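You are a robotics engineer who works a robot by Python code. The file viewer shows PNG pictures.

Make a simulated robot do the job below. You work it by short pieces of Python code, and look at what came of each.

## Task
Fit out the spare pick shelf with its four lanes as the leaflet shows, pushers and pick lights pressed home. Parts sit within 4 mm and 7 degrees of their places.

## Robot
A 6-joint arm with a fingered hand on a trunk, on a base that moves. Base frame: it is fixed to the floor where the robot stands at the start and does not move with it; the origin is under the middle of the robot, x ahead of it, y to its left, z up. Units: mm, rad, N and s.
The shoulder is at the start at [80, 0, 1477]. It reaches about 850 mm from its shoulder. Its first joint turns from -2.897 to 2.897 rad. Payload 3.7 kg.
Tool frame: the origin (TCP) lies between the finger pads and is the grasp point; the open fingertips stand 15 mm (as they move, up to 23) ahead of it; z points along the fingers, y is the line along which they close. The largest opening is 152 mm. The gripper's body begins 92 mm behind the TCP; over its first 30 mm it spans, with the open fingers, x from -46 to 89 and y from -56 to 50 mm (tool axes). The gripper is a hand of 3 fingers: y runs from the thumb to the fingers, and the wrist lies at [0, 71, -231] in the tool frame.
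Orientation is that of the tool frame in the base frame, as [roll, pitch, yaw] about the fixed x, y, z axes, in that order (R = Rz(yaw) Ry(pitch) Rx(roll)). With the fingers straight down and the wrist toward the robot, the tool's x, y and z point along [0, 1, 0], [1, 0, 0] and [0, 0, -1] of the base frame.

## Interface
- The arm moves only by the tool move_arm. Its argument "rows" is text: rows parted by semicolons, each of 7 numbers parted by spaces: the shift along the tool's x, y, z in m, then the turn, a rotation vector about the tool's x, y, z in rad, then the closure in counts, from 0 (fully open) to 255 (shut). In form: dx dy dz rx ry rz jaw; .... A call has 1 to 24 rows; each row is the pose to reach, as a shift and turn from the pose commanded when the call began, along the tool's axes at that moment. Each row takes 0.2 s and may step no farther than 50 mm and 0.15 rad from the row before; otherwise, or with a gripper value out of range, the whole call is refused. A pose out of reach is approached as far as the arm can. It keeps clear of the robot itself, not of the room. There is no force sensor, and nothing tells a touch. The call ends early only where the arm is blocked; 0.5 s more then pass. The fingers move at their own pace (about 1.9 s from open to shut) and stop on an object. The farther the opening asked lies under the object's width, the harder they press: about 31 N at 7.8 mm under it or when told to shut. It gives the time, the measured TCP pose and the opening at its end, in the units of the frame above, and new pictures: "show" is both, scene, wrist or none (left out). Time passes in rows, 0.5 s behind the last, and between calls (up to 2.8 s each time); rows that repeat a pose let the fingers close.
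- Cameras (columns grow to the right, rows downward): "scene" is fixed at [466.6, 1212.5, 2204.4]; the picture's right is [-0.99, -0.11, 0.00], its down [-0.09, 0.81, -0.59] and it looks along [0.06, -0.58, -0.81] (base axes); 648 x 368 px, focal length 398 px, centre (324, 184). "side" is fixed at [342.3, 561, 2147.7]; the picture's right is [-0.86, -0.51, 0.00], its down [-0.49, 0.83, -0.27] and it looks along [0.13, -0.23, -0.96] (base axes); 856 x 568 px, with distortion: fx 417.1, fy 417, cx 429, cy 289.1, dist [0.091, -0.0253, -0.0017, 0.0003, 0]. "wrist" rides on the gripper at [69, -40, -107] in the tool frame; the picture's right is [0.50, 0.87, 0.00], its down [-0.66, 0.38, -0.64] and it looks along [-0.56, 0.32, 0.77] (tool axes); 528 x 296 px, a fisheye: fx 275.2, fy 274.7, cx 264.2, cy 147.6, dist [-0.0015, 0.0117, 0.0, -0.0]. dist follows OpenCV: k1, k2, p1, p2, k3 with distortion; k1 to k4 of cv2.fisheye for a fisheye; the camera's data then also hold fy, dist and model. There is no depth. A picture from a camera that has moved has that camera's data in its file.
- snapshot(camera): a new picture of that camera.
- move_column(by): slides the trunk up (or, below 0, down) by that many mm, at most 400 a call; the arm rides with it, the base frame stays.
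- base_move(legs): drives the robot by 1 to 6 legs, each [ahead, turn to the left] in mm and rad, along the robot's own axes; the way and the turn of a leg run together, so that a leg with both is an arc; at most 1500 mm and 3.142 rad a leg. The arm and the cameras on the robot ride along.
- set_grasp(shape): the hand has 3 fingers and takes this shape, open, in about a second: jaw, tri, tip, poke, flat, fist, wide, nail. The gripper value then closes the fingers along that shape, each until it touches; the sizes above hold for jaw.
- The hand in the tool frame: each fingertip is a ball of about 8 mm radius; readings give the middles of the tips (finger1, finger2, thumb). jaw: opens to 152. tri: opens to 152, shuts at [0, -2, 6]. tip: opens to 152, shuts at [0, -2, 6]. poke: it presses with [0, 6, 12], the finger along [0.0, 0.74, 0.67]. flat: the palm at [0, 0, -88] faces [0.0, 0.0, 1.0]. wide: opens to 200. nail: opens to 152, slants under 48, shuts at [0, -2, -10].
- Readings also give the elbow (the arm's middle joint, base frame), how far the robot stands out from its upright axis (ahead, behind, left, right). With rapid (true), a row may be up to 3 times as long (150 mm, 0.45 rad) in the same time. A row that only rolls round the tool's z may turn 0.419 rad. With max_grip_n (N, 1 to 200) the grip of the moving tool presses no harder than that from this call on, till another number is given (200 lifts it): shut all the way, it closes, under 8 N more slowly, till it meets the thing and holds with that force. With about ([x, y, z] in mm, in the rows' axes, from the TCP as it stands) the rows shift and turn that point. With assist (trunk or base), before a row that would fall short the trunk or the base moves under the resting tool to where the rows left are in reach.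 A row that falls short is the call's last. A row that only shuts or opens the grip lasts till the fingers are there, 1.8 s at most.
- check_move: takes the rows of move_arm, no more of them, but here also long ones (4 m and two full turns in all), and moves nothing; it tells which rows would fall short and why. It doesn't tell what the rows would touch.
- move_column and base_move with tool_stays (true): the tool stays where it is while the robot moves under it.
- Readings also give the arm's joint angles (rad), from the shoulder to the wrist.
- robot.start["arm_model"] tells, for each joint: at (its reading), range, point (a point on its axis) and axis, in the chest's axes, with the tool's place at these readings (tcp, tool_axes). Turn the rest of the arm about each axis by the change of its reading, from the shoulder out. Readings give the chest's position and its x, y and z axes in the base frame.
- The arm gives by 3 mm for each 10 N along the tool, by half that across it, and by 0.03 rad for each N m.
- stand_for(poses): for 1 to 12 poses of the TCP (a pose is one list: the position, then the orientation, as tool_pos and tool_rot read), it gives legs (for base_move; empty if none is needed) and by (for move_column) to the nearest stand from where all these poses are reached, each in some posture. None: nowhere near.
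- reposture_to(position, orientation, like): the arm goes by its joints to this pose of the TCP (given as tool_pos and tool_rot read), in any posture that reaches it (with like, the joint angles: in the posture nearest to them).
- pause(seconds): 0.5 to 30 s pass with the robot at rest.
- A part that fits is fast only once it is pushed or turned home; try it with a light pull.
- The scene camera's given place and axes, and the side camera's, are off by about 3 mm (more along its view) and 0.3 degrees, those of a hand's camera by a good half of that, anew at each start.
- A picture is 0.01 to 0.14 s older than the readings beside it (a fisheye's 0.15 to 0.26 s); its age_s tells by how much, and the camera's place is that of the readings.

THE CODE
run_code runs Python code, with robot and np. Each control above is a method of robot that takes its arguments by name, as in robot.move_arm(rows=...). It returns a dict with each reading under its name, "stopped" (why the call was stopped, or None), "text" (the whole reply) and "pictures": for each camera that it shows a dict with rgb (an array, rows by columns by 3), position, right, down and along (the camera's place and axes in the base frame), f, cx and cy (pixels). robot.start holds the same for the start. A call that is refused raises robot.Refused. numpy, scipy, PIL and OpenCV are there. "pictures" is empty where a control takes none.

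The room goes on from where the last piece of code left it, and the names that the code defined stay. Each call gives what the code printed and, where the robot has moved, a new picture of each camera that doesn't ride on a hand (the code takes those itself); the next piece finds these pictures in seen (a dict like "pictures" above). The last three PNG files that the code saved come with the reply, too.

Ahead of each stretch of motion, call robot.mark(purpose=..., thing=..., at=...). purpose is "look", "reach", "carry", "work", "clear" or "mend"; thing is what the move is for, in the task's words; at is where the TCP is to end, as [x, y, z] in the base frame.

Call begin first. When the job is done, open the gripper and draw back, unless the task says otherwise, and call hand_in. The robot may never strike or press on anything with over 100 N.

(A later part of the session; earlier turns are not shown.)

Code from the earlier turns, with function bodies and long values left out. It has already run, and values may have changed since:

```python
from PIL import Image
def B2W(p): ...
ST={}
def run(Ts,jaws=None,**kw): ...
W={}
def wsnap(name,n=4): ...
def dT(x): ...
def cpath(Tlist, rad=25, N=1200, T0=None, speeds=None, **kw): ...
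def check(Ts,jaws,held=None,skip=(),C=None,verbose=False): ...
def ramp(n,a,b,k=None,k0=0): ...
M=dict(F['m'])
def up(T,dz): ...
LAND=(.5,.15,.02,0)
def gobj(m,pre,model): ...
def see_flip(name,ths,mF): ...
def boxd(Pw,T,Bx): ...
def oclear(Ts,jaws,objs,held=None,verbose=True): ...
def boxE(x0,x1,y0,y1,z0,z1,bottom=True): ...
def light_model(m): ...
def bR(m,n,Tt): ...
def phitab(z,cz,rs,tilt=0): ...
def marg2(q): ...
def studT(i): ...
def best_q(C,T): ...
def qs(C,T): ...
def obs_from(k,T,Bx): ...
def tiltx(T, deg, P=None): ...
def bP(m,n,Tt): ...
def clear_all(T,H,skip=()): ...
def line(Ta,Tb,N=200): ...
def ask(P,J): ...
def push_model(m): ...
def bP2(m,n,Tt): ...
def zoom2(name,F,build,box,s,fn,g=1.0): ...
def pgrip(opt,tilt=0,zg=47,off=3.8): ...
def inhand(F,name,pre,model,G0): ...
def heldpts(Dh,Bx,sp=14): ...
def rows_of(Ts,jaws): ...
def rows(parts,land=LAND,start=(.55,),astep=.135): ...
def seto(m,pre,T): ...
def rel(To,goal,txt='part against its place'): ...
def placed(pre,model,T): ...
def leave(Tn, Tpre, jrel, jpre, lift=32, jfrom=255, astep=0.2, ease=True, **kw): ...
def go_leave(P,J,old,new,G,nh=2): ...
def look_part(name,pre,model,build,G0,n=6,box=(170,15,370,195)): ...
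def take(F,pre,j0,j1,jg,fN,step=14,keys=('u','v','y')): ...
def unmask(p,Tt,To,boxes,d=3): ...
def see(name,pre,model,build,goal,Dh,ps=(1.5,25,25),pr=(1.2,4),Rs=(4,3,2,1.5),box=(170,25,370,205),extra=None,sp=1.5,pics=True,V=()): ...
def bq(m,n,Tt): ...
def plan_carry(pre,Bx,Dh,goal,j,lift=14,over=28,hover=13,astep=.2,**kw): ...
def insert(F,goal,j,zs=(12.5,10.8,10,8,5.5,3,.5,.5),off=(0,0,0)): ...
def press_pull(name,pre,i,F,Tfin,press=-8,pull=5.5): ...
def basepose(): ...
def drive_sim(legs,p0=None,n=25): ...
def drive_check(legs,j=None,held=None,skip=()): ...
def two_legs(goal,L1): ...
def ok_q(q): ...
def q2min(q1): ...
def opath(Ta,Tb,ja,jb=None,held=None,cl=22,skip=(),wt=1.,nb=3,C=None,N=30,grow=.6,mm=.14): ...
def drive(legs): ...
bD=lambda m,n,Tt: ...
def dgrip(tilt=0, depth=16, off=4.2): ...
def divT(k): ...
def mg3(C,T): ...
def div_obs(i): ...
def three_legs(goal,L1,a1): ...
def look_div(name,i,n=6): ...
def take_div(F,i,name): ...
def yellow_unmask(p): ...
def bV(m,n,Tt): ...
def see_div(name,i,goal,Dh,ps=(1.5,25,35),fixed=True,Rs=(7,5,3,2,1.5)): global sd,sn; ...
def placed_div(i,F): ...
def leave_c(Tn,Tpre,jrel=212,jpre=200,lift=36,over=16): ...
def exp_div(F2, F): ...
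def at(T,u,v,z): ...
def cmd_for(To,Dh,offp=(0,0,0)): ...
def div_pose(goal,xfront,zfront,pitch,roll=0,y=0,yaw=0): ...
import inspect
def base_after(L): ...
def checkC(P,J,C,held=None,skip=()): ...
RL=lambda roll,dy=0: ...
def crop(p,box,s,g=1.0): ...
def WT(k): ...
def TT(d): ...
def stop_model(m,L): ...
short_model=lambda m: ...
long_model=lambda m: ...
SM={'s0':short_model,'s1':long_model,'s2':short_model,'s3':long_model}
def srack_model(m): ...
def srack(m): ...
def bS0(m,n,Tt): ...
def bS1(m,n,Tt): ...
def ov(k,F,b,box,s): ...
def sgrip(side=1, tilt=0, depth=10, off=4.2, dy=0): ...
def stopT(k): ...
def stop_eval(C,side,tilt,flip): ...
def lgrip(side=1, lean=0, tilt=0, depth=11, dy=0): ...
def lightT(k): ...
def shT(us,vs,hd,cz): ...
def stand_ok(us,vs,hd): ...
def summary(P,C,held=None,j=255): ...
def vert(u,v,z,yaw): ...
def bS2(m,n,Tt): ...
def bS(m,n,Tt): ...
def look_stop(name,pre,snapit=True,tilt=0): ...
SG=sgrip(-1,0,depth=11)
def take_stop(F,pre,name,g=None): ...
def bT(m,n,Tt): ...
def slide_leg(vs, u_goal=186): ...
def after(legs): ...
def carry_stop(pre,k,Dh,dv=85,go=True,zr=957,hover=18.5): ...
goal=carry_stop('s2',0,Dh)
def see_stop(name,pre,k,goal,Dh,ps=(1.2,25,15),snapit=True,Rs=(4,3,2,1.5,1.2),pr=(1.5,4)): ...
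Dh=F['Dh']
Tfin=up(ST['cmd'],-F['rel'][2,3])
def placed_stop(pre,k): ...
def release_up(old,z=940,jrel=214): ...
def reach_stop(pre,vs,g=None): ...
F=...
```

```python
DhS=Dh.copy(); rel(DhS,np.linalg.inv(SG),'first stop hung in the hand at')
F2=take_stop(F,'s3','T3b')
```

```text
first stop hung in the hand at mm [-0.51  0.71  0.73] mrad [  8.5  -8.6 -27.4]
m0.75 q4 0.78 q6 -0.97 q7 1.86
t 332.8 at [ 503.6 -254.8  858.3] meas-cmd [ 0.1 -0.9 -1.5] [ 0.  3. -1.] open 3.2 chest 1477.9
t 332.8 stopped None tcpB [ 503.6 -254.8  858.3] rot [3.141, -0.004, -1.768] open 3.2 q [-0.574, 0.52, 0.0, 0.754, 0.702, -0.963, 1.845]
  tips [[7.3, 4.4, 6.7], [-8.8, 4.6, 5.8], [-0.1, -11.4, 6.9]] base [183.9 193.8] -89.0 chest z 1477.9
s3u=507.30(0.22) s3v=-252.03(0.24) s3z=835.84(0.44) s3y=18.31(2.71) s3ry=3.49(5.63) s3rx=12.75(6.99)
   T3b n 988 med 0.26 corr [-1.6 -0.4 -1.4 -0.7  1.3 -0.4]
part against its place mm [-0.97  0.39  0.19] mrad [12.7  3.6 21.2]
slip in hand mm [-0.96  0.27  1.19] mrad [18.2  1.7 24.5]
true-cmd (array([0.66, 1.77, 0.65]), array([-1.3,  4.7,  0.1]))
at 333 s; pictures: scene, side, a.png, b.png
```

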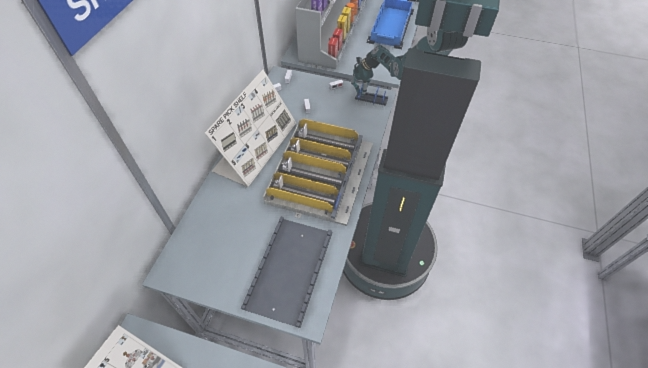

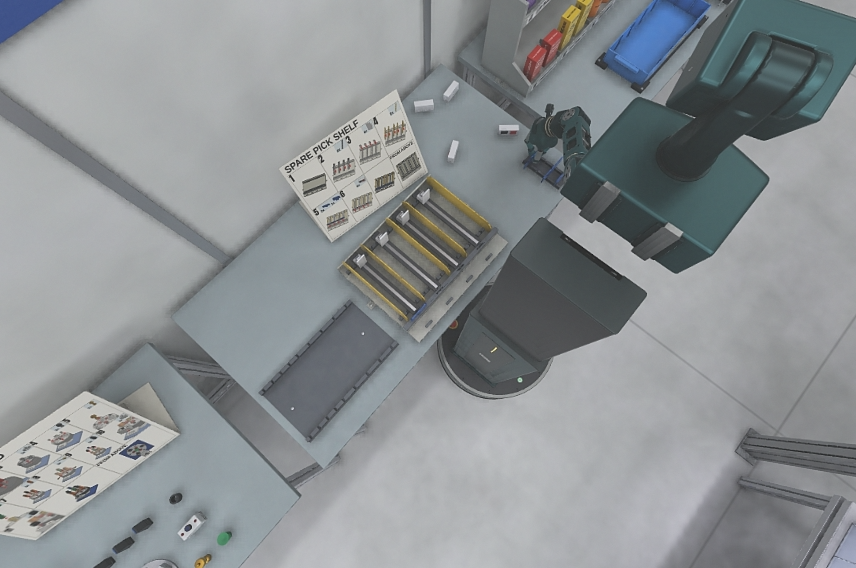

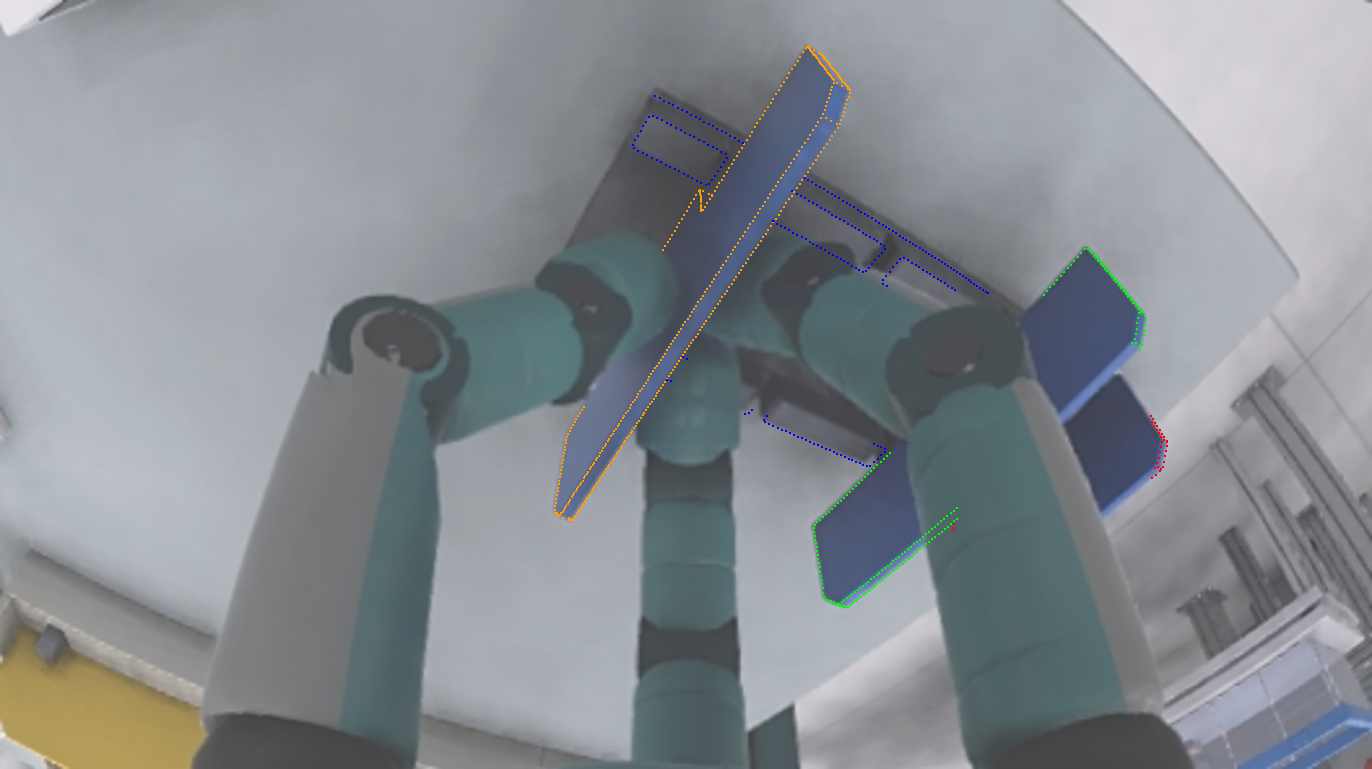

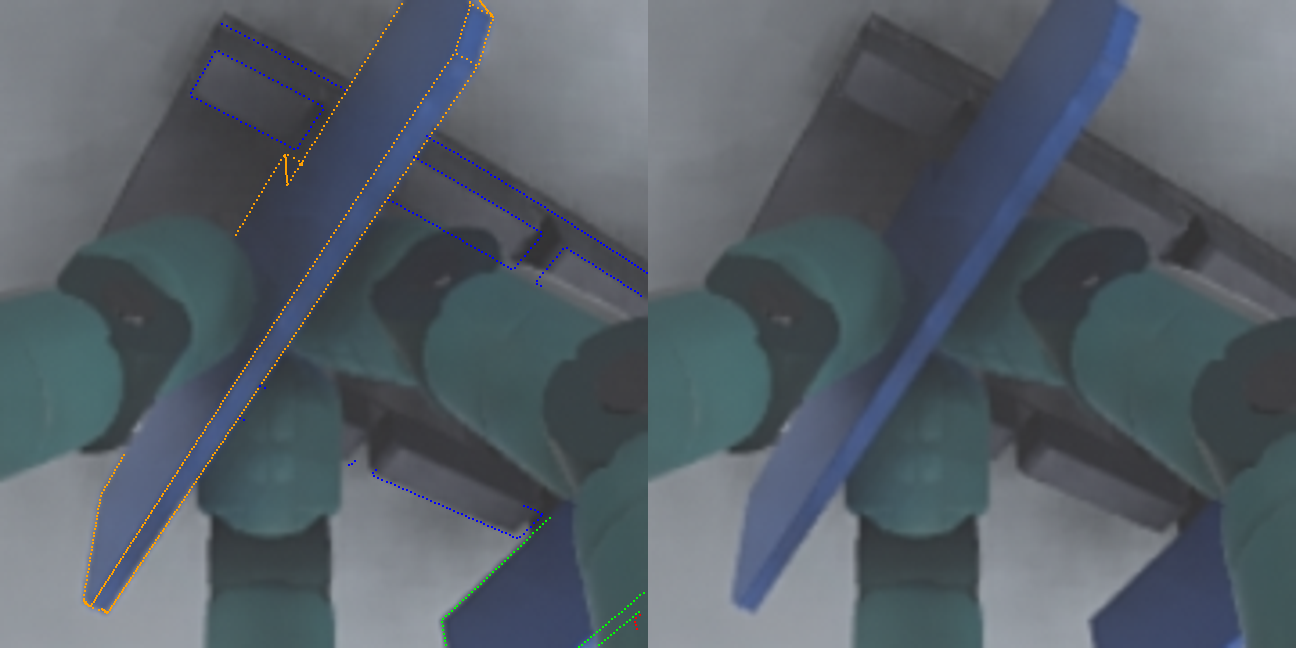

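```python
_cs=inspect.getsource(carry_stop).replace('B2W([0,2,.5])','B2W([1,2.3,1.1])'); exec(_cs)
Dh=F2['Dh']@dT([0,0,0,0,0,-12]); goal=carry_stop('s3',1,Dh,zr=960,hover=17.5)
if goal is not None: F=see_stop('T3c','s3',1,goal,Dh,ps=(1.2,30,15),Rs=(6,4,3,2,1.5,1.2))
```

```text
[[-302.9180091288994, -0.024547632930239857]]
rows 10 margin 0.28 dq 0.30 clear 20 d0@7
every row is in reach
fingertips at the last pose, as now bent (base frame): [[429.0, -59.0, 954.0], [431.0, -44.0, 954.0], [445.0, -55.0, 953.0]]
at the slot [0.26, 0.26, 0.27]
t 335.7 at [435.5  28.6 959. ] meas-cmd [-1.2 -3.  -0.9] [ 3. -3.  2.] open 2.4 chest 1477.9
ends [182.1 496.7] -90.4 column to bench edge 43 base centre to leg 452 hand 9 d0
t 338.3 stopped None tcpB [431.5 322.  960.2] rot [-3.138, -0.013, -1.786] open 2.6 q [-1.122, -0.297, 0.0, 2.185, 0.284, -1.244, 2.693]
  tips [[5.9, 3.4, 4.5], [-5.1, 3.2, 4.8], [-0.3, -9.8, 5.7]] base [187.3 496.5] -91.0 chest z 1478.5
rows 6 margin 0.32 dq 0.09 clear 2 front@4
every row is in reach
fingertips at the last pose, as now bent (base frame): [[477.0, 237.0, 901.0], [479.0, 249.0, 901.0], [491.0, 240.0, 900.0]]
t 340.0 at [425.  329.9 907.8] meas-cmd [-2.7  0.3  0.7] [-3. -1. -0.] open 2.4 chest 1478.5
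s3u=429.15(0.21) s3v=329.94(0.24) s3z=881.84(0.43) s3y=-18.84(2.58) s3ry=19.45(5.82) s3rx=-9.34(7.10) d3u=580.51(0.18) d3v=391.22(0.61) d3rx=-5.80(10.24) d3y=-0.02(2.30) d2u=582.76(0.33) d2v=271.84(0.75) d2rx=-0.59(17.39) d2y=-3.37(2.88) k2u=579.63(0.14) k2v=330.91(0.15)
   T3c n 3105 med 0.25 corr [ 0.3 -1.3  1.7  0.7 -0.7 -1.4]
part against its place mm [-2.83 -1.71 15.71] mrad [ -9.2  19.5 -16.6]
slip in hand mm [-0.58  0.17  0.24] mrad [ -7.2  20.2 -17.5]
true-cmd (array([-1.27,  0.47, -0.93]), array([-1.9, -0.7,  1. ]))
tab corners against the slot [ -3.31 -16.82   3.86] [-2.82 13.18  3.58]
at 340 s; pictures: scene, side, a.png, b.png
```

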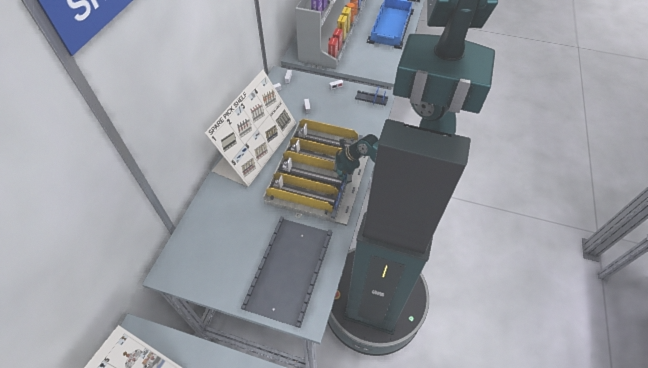

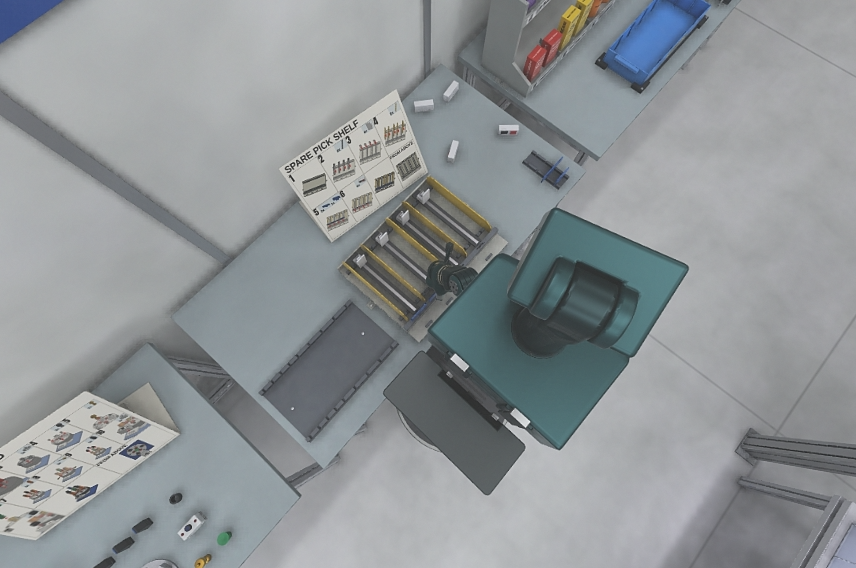

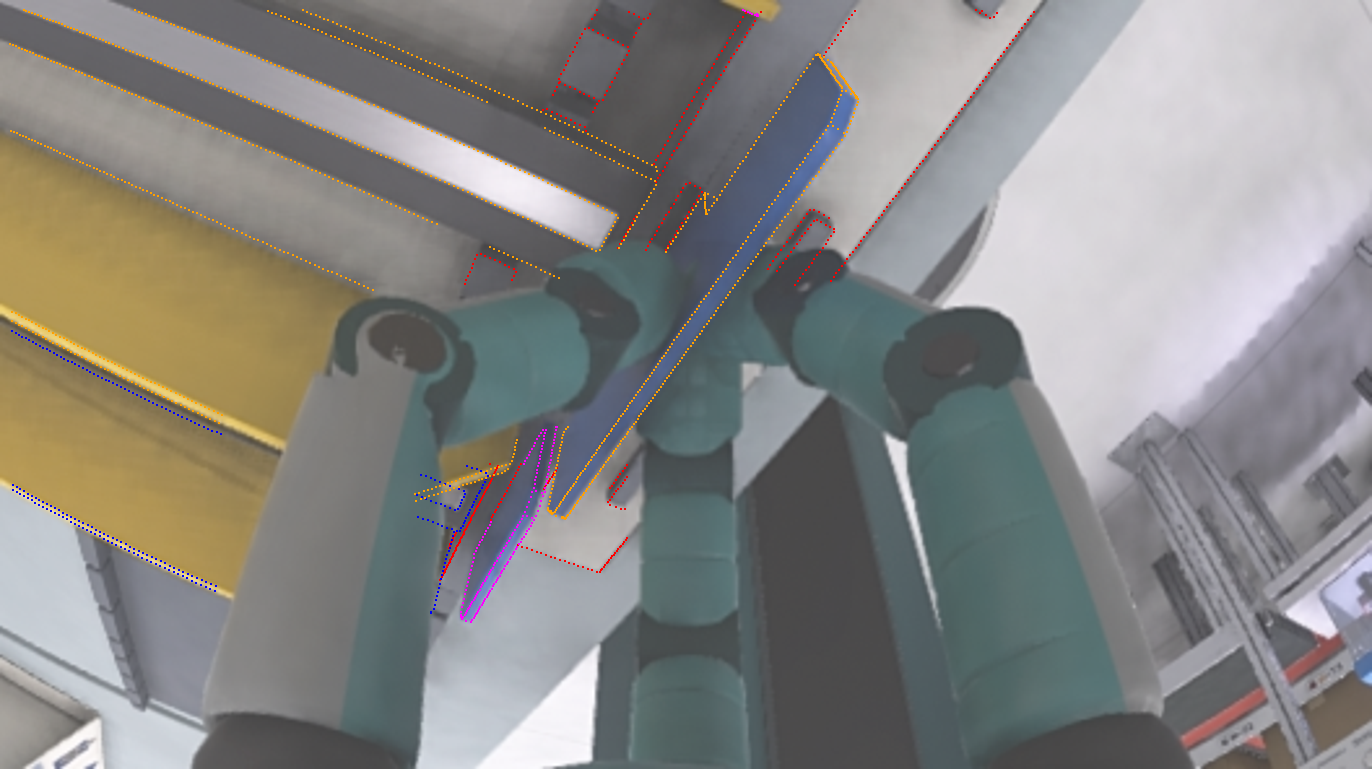

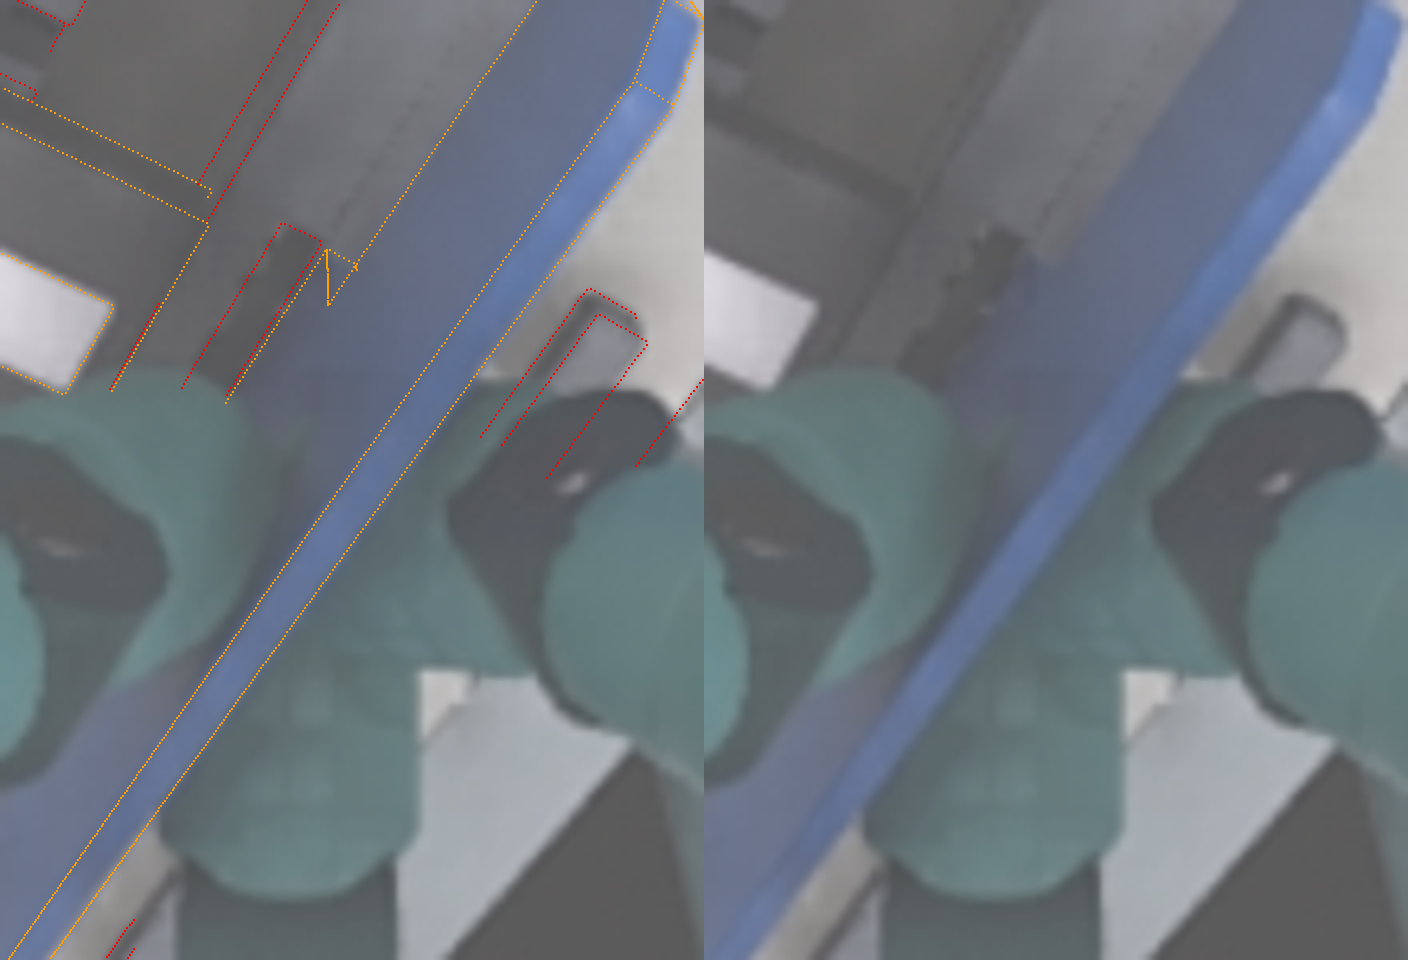

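```python
M['k2u']=F['m']['k2u']; M['k2v']=F['m']['k2v']
Dh=F['Dh']; Tfin=insert(F,goal,255,zs=(15.2,14.3,14,14))
F=see_stop('T3d','s3',1,goal,Dh,ps=(.8,10,8))
```

```text
t 341.3 at [427.9 329.9 904.7] meas-cmd [-2.1 -1.1 -0.6] [-7.  1.  0.] open 2.6 chest 1478.5
s3u=431.59(0.19) s3v=331.59(0.21) s3z=879.77(0.36) s3y=-4.57(2.27) s3ry=0.48(5.39) s3rx=-5.45(5.53) d3u=580.40(0.19) d3v=391.20(0.65) d3rx=-1.74(10.75) d3y=0.30(2.35) d2u=581.84(0.42) d2v=271.68(0.74) d2rx=5.50(16.97) d2y=-3.15(2.87) k2u=579.64(0.14) k2v=330.63(0.15)
   T3d n 3089 med 0.26 corr [-0.4 -0.6  0.7 -1.3 -1.4  0.1]
part against its place mm [-0.39 -0.06 13.64] mrad [-5.4  0.5 -2.4]
slip in hand mm [ 0.07 -0.02 -0.13] mrad [-2.1 -2.8 -3. ]
true-cmd (array([-1.65,  0.5 , -1.15]), array([-5.3,  2.6,  1.5]))
tab corners against the slot [ -0.44 -15.13   1.72] [-0.36 14.87  1.56]
at 341 s; pictures: scene, side, a.png, b.png
```

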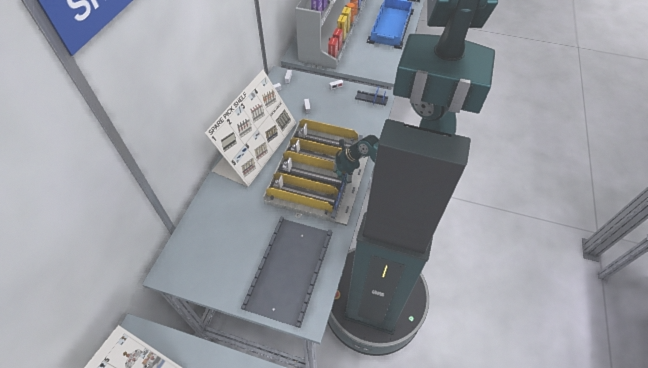

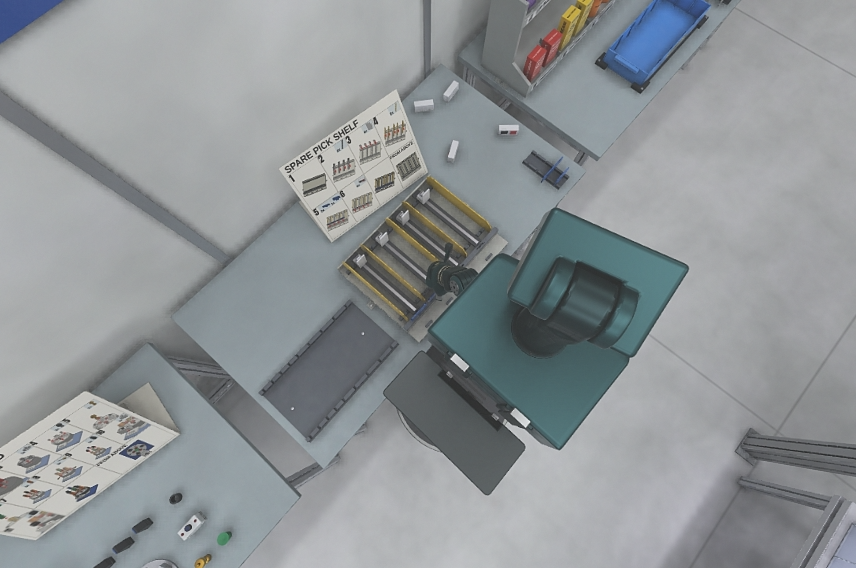

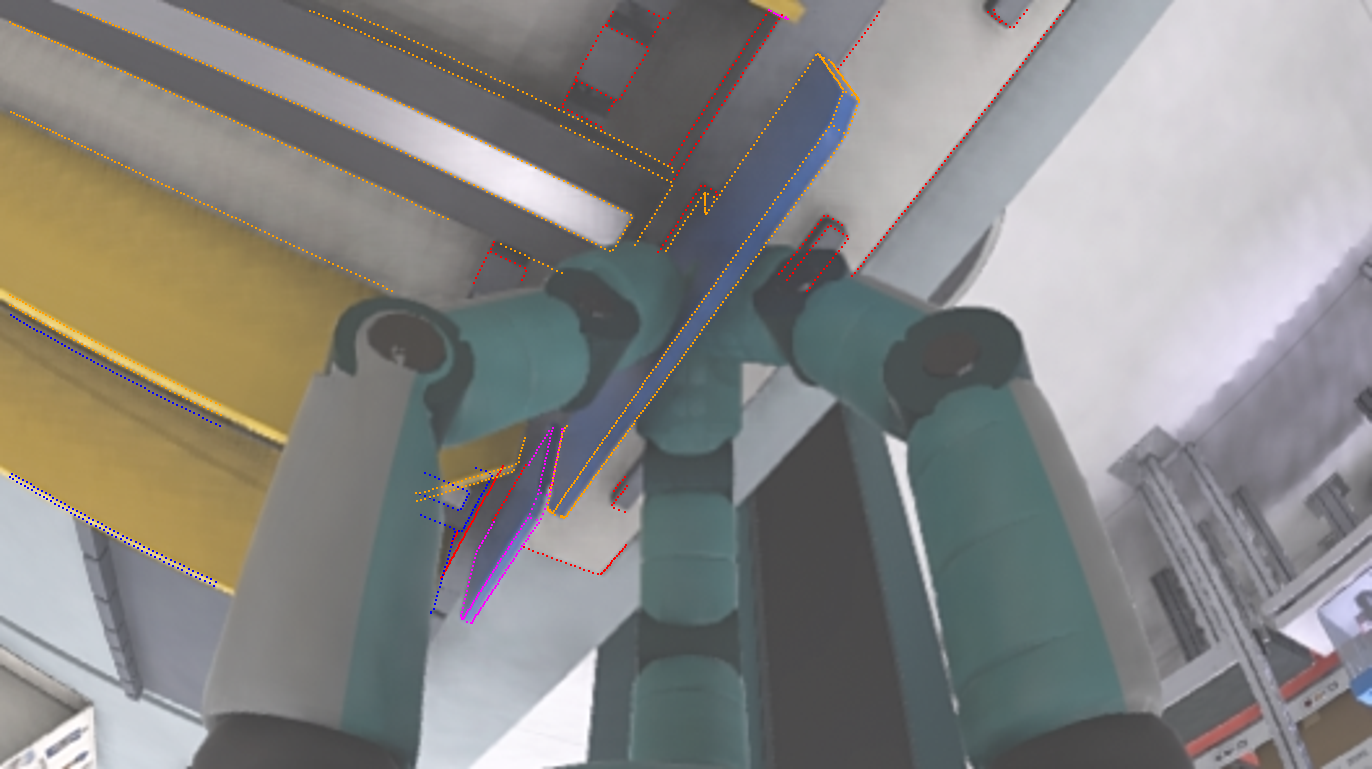

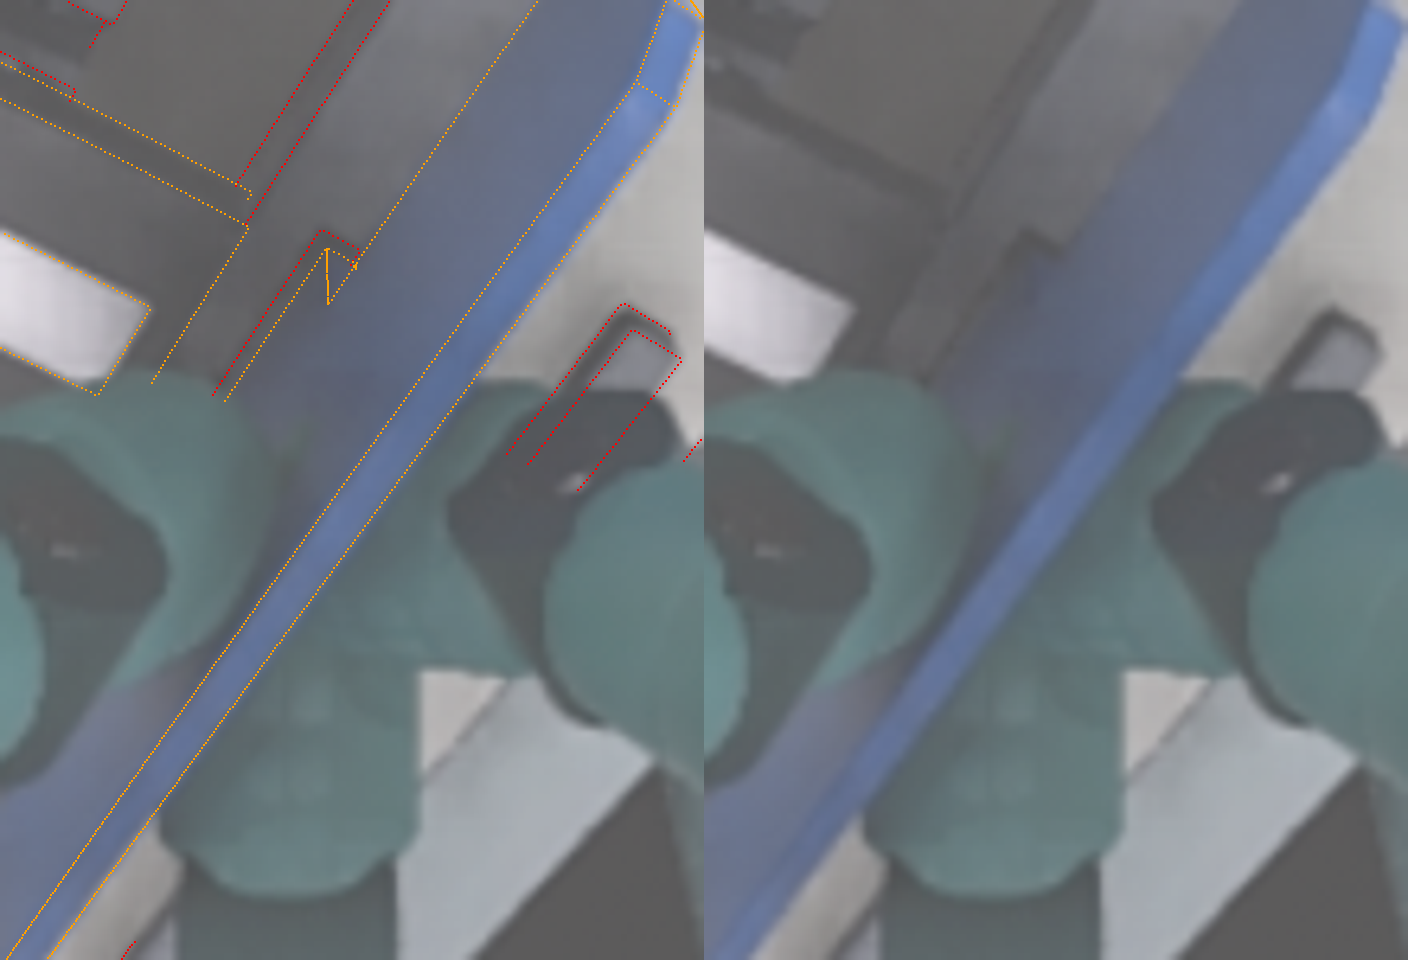

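```python
def seat_stop(F,pre,k,goal,nm):
    Dh=F['Dh']; e0=(F['Tn'][:3,3]-ST['cmd'][:3,3])[2]; insert(F,goal,255,zs=(13.2,12.4,11,8.5,8.5))
    F=see_stop(nm+'e',pre,k,goal,Dh,ps=(.8,12,10))
    if F['rel'][2,3]>10.2: print('NOT IN'); return F,False
    Dh=F['Dh']; Tfin=up(ST['cmd'],-F['rel'][2,3]); run([up(Tfin,z) for z in(5.5,2.5,0,-1,-1)],255)
    return see_stop(nm+'f',pre,k,goal,Dh,ps=(.8,12,10)),True
F,ok=seat_stop(F,'s3',1,goal,'T3')
```

```text
t 342.7 at [430.5 331.3 899.7] meas-cmd [ 0.1  0.2 -0.5] [-5.  4.  2.] open 2.3 chest 1478.5
s3u=432.64(0.20) s3v=332.40(0.24) s3z=874.42(0.39) s3y=-9.47(2.36) s3ry=10.45(5.67) s3rx=-5.34(6.53) d3u=580.43(0.20) d3v=391.08(0.62) d3rx=-6.78(10.35) d3y=-0.26(2.43) d2u=582.31(0.42) d2v=271.78(0.73) d2rx=3.59(16.23) d2y=-3.28(2.86) k2u=579.72(0.20) k2v=330.81(0.16)
   T3e n 2949 med 0.25 corr [ 0.   0.   1.1 -1.3  1.1  1.5]
part against its place mm [0.66 0.76 8.29] mrad [-5.3 10.5 -7.3]
slip in hand mm [-0.08  0.07  0.19] mrad [ 1.4  8.5 -4.4]
true-cmd (array([-0.87,  1.22, -1.54]), array([-6.6,  4.1,  1.1]))
tab corners against the slot [  0.42 -14.31  -3.63] [ 0.64 15.69 -3.79]
t 343.9 at [428.8 330.2 890. ] meas-cmd [-1.7 -0.8 -0.9] [-5.  4.  2.] open 2.3 chest 1478.0
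s3u=432.74(0.21) s3v=331.57(0.21) s3z=866.31(0.35) s3y=-6.27(2.24) s3ry=19.42(6.41) s3rx=3.77(6.03) d3u=580.36(0.19) d3v=391.15(0.63) d3rx=-0.79(10.44) d3y=0.01(2.51) d2u=581.51(0.40) d2v=272.00(0.63) d2rx=10.96(12.29) d2y=-3.73(2.77) k2u=579.69(0.84) k2v=330.56(0.18)
   T3f n 3067 med 0.26 corr [-0.3  0.1  0.3  0.1  0.6  0.7]
part against its place mm [ 0.76 -0.07  0.18] mrad [ 3.8 19.4 -4.1]
slip in hand mm [ 0.41 -0.22  0.98] mrad [8.2 9.3 3.3]
true-cmd (array([-1.2 ,  0.59, -1.34]), array([-5.8,  3.8,  0.9]))
tab corners against the slot [  0.46 -15.03 -11.87] [  0.59  14.97 -11.76]
at 344 s; pictures: scene, side, a.png, b.png
```

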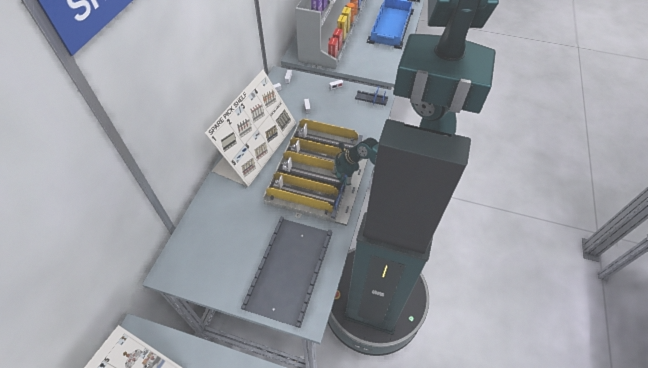

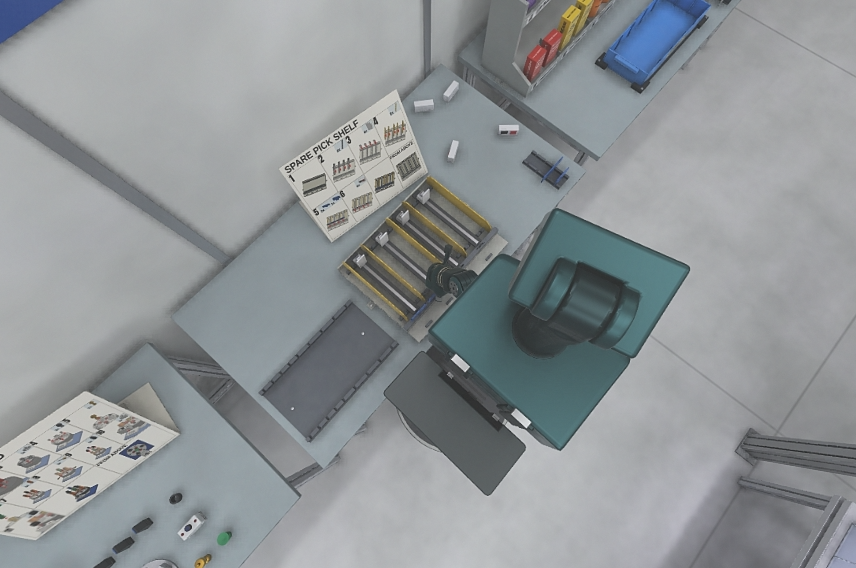

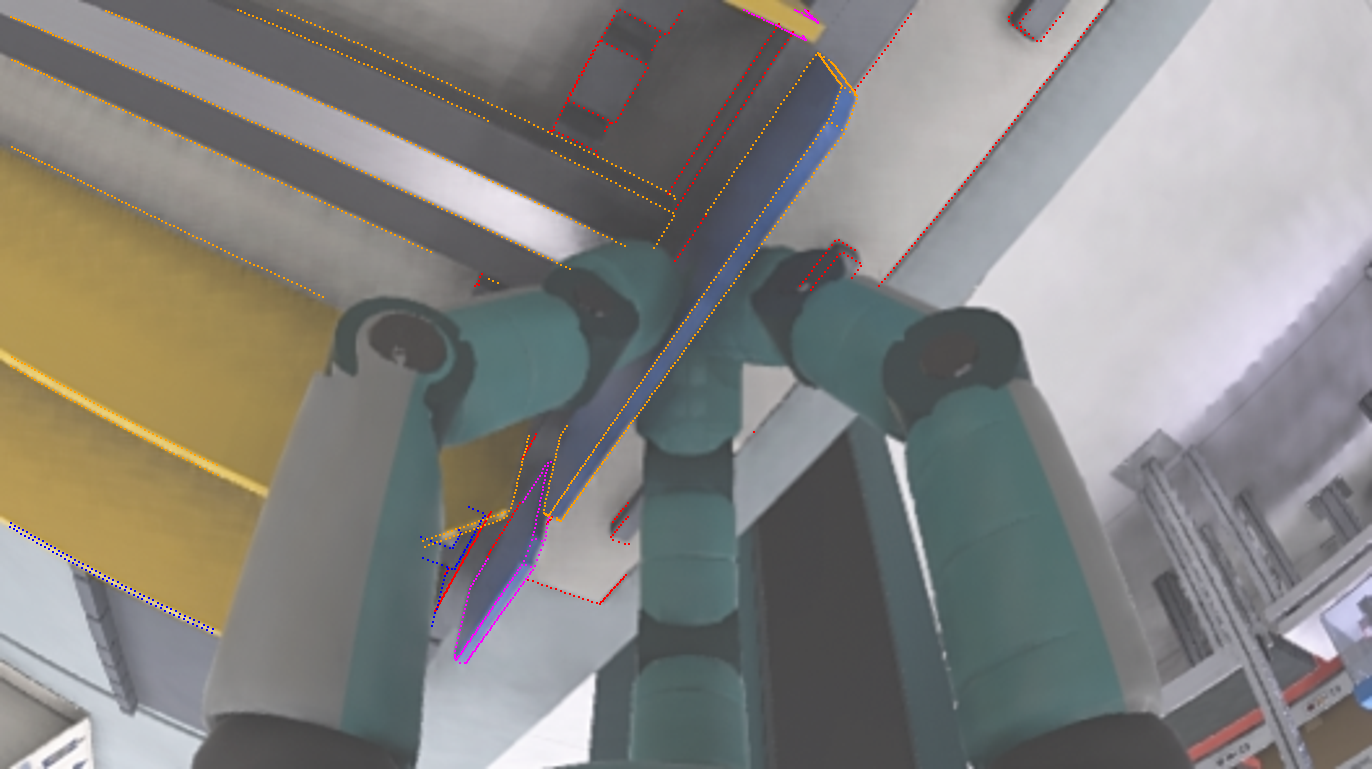

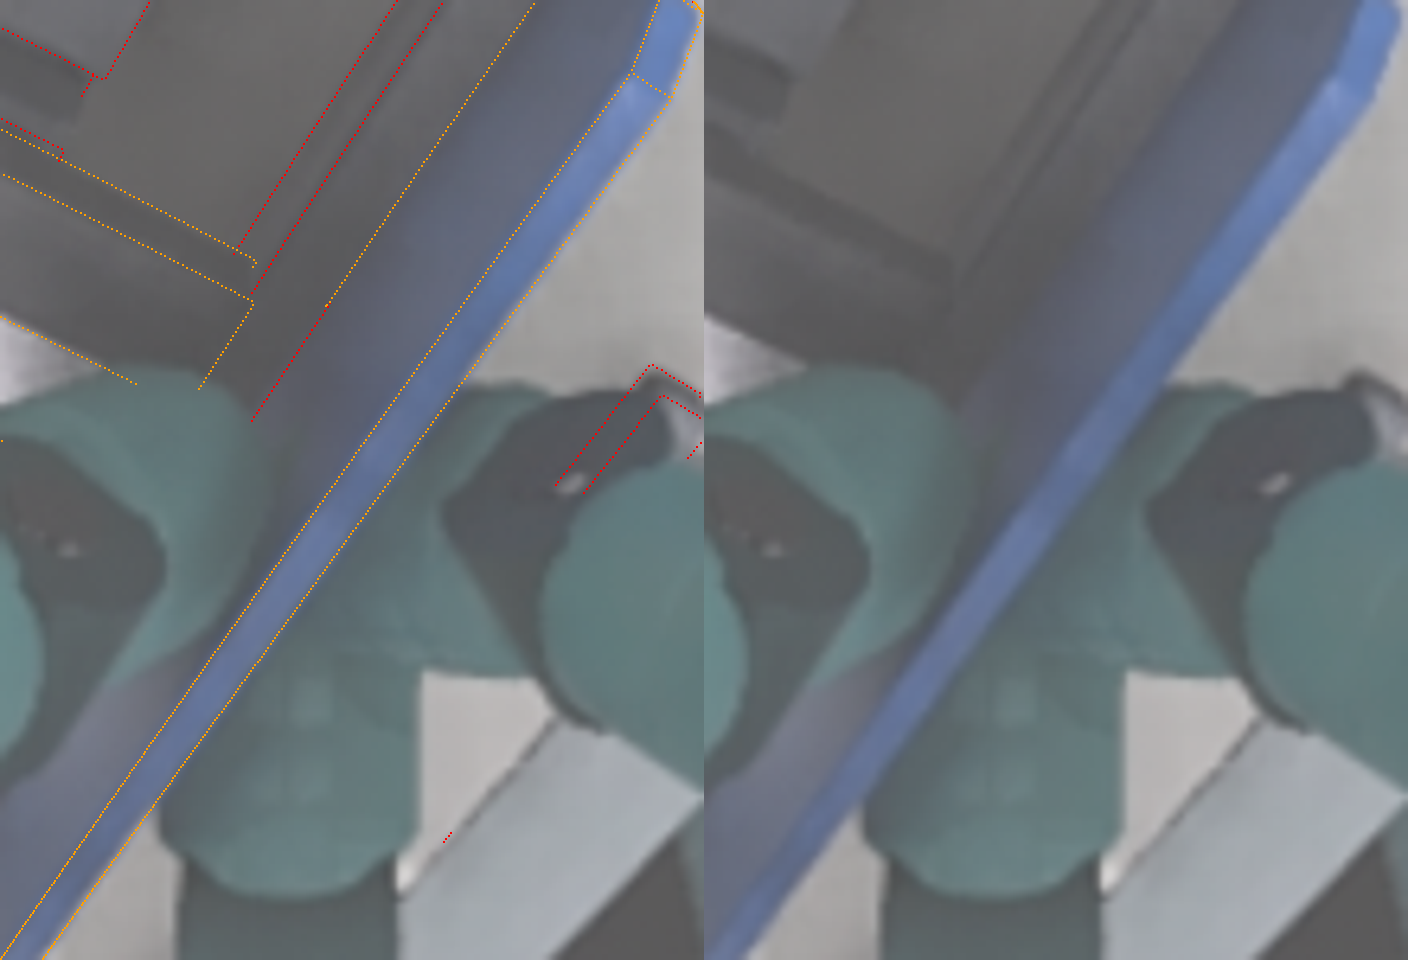

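```python
placed_stop('s3',1); release_up('front stop'); wsnap('T3g',6)
if reach_stop('s0',172): F=look_stop('T0a','s0')
Image.fromarray(crop(W['T3g'],(0,0,528,296),2.6)).save('b.png')
```

```text
t 346.3 at [430.9 331.  939.6] meas-cmd [ 0.4 -0.1 -0.4] [-1.  3.  0.] open 24.9 chest 1477.9
[[244.52093514179072, 0]] margin at the grip 0.44
ends [183.2 252. ] -91.0 column to bench edge 35 base centre to leg 450 hand 13 d2
t 348.3 stopped None tcpB [424.8  86.8 940.3] rot [-3.123, -0.012, -1.759] open 24.9 q [-1.14, -0.326, 0.0, 2.122, 0.312, -1.147, 2.655]
  tips [[18.1, 10.0, 5.8], [-17.9, 9.1, 5.7], [-0.5, -20.7, 5.6]] base [179.6 245.5] -90.9 chest z 1478.7
rows 13 margin 0.46 dq 0.21 clear 13 d0@0
every row is in reach
fingertips at the last pose, as now bent (base frame): [[317.0, -340.0, 884.0], [324.0, -305.0, 884.0], [351.0, -328.0, 884.0]]
t 351.0 at [ 386.  -257.2  890.3] meas-cmd [ 1.5 -2.5 -2.1] [ 1. -3.  4.] open 28.7 chest 1478.6
s0u=388.48(0.17) s0v=-252.11(0.16) s0y=-2.91(2.44) s0ry=-2.71(5.64)
   T0a n 885 med 0.21 corr [-1.  -0.9 -2.  -0.8 -1.9 -0.8]
true-cmd (array([ 2.33, -0.03, -0.21]), array([ 4. , -1.8,  2.9]))
hand against the grip mm [  2.56  -2.69 -29.8 ] mrad [-0.9 -4.  -3.2]
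at 351 s; pictures: scene, side, a.png, b.png
```

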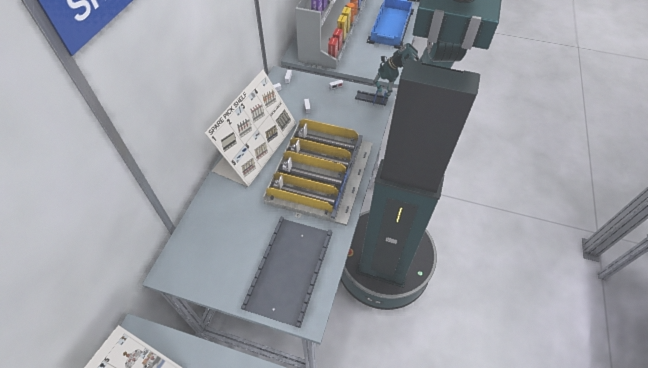

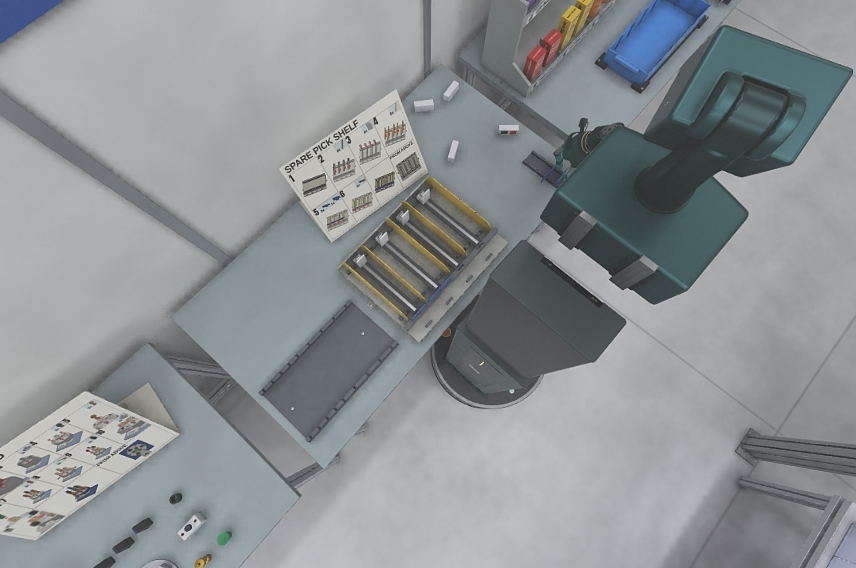

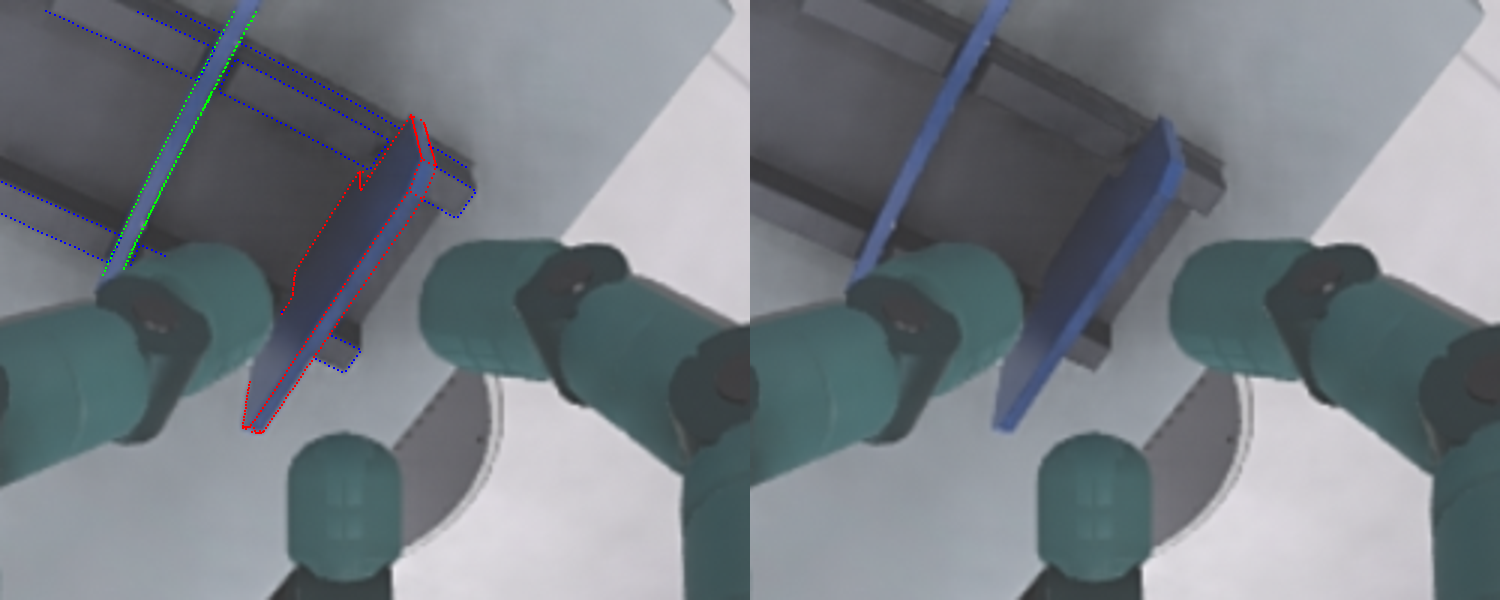

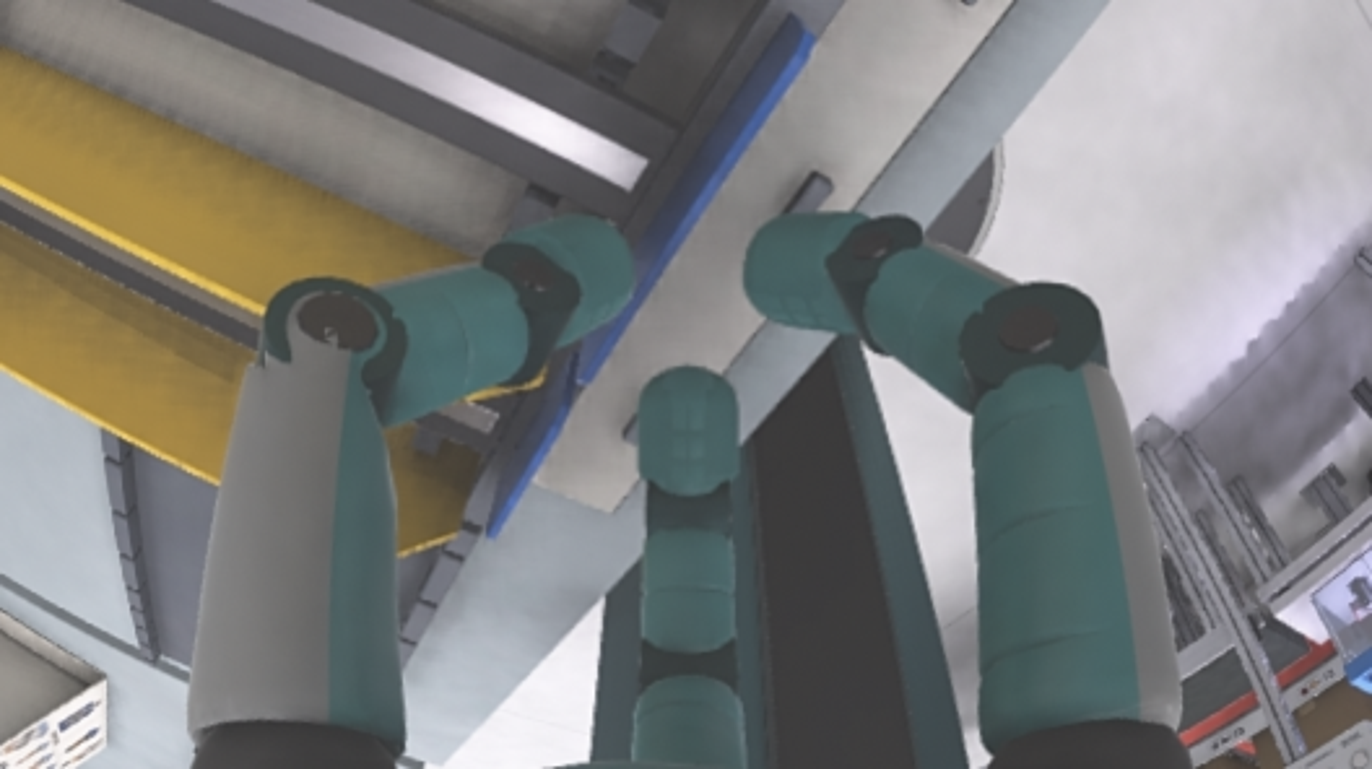

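```python
F2=take_stop(F,'s0','T0b')
```

```text
m0.76 q4 0.80 q6 -1.17 q7 1.62
t 354.0 at [ 382.8 -253.9  859. ] meas-cmd [ 0.9 -1.8 -2.6] [ 5. -2.  7.] open 1.6 chest 1478.6
t 354.0 stopped None tcpB [ 382.8 -253.9  859. ] rot [-3.139, 0.001, -1.76] open 1.6 q [-0.314, 0.525, 0.0, 0.744, 0.742, -1.15, 1.597]
  tips [[5.6, 4.2, 6.3], [-6.2, 4.8, 5.8], [-0.1, -11.1, 5.4]] base [179.6 245.4] -90.9 chest z 1478.6
s0u=388.47(0.26) s0v=-251.91(0.40) s0z=836.09(0.47) s0y=-21.28(3.35) s0ry=-1.01(6.70) s0rx=-1.47(9.82)
   T0b n 1034 med 0.20 corr [-1.4 -1.3 -1.9  0.4 -1.3 -0.2]
part against its place mm [-0.01  0.2   0.44] mrad [ -1.5  -1.  -18.4]
slip in hand mm [-0.07 -1.04  0.75] mrad [ -4.3   1.7 -21.8]
true-cmd (array([ 2.39,  1.13, -0.51]), array([ 6.8, -1.9,  6.3]))
at 354 s; pictures: scene, side, a.png, b.png
```

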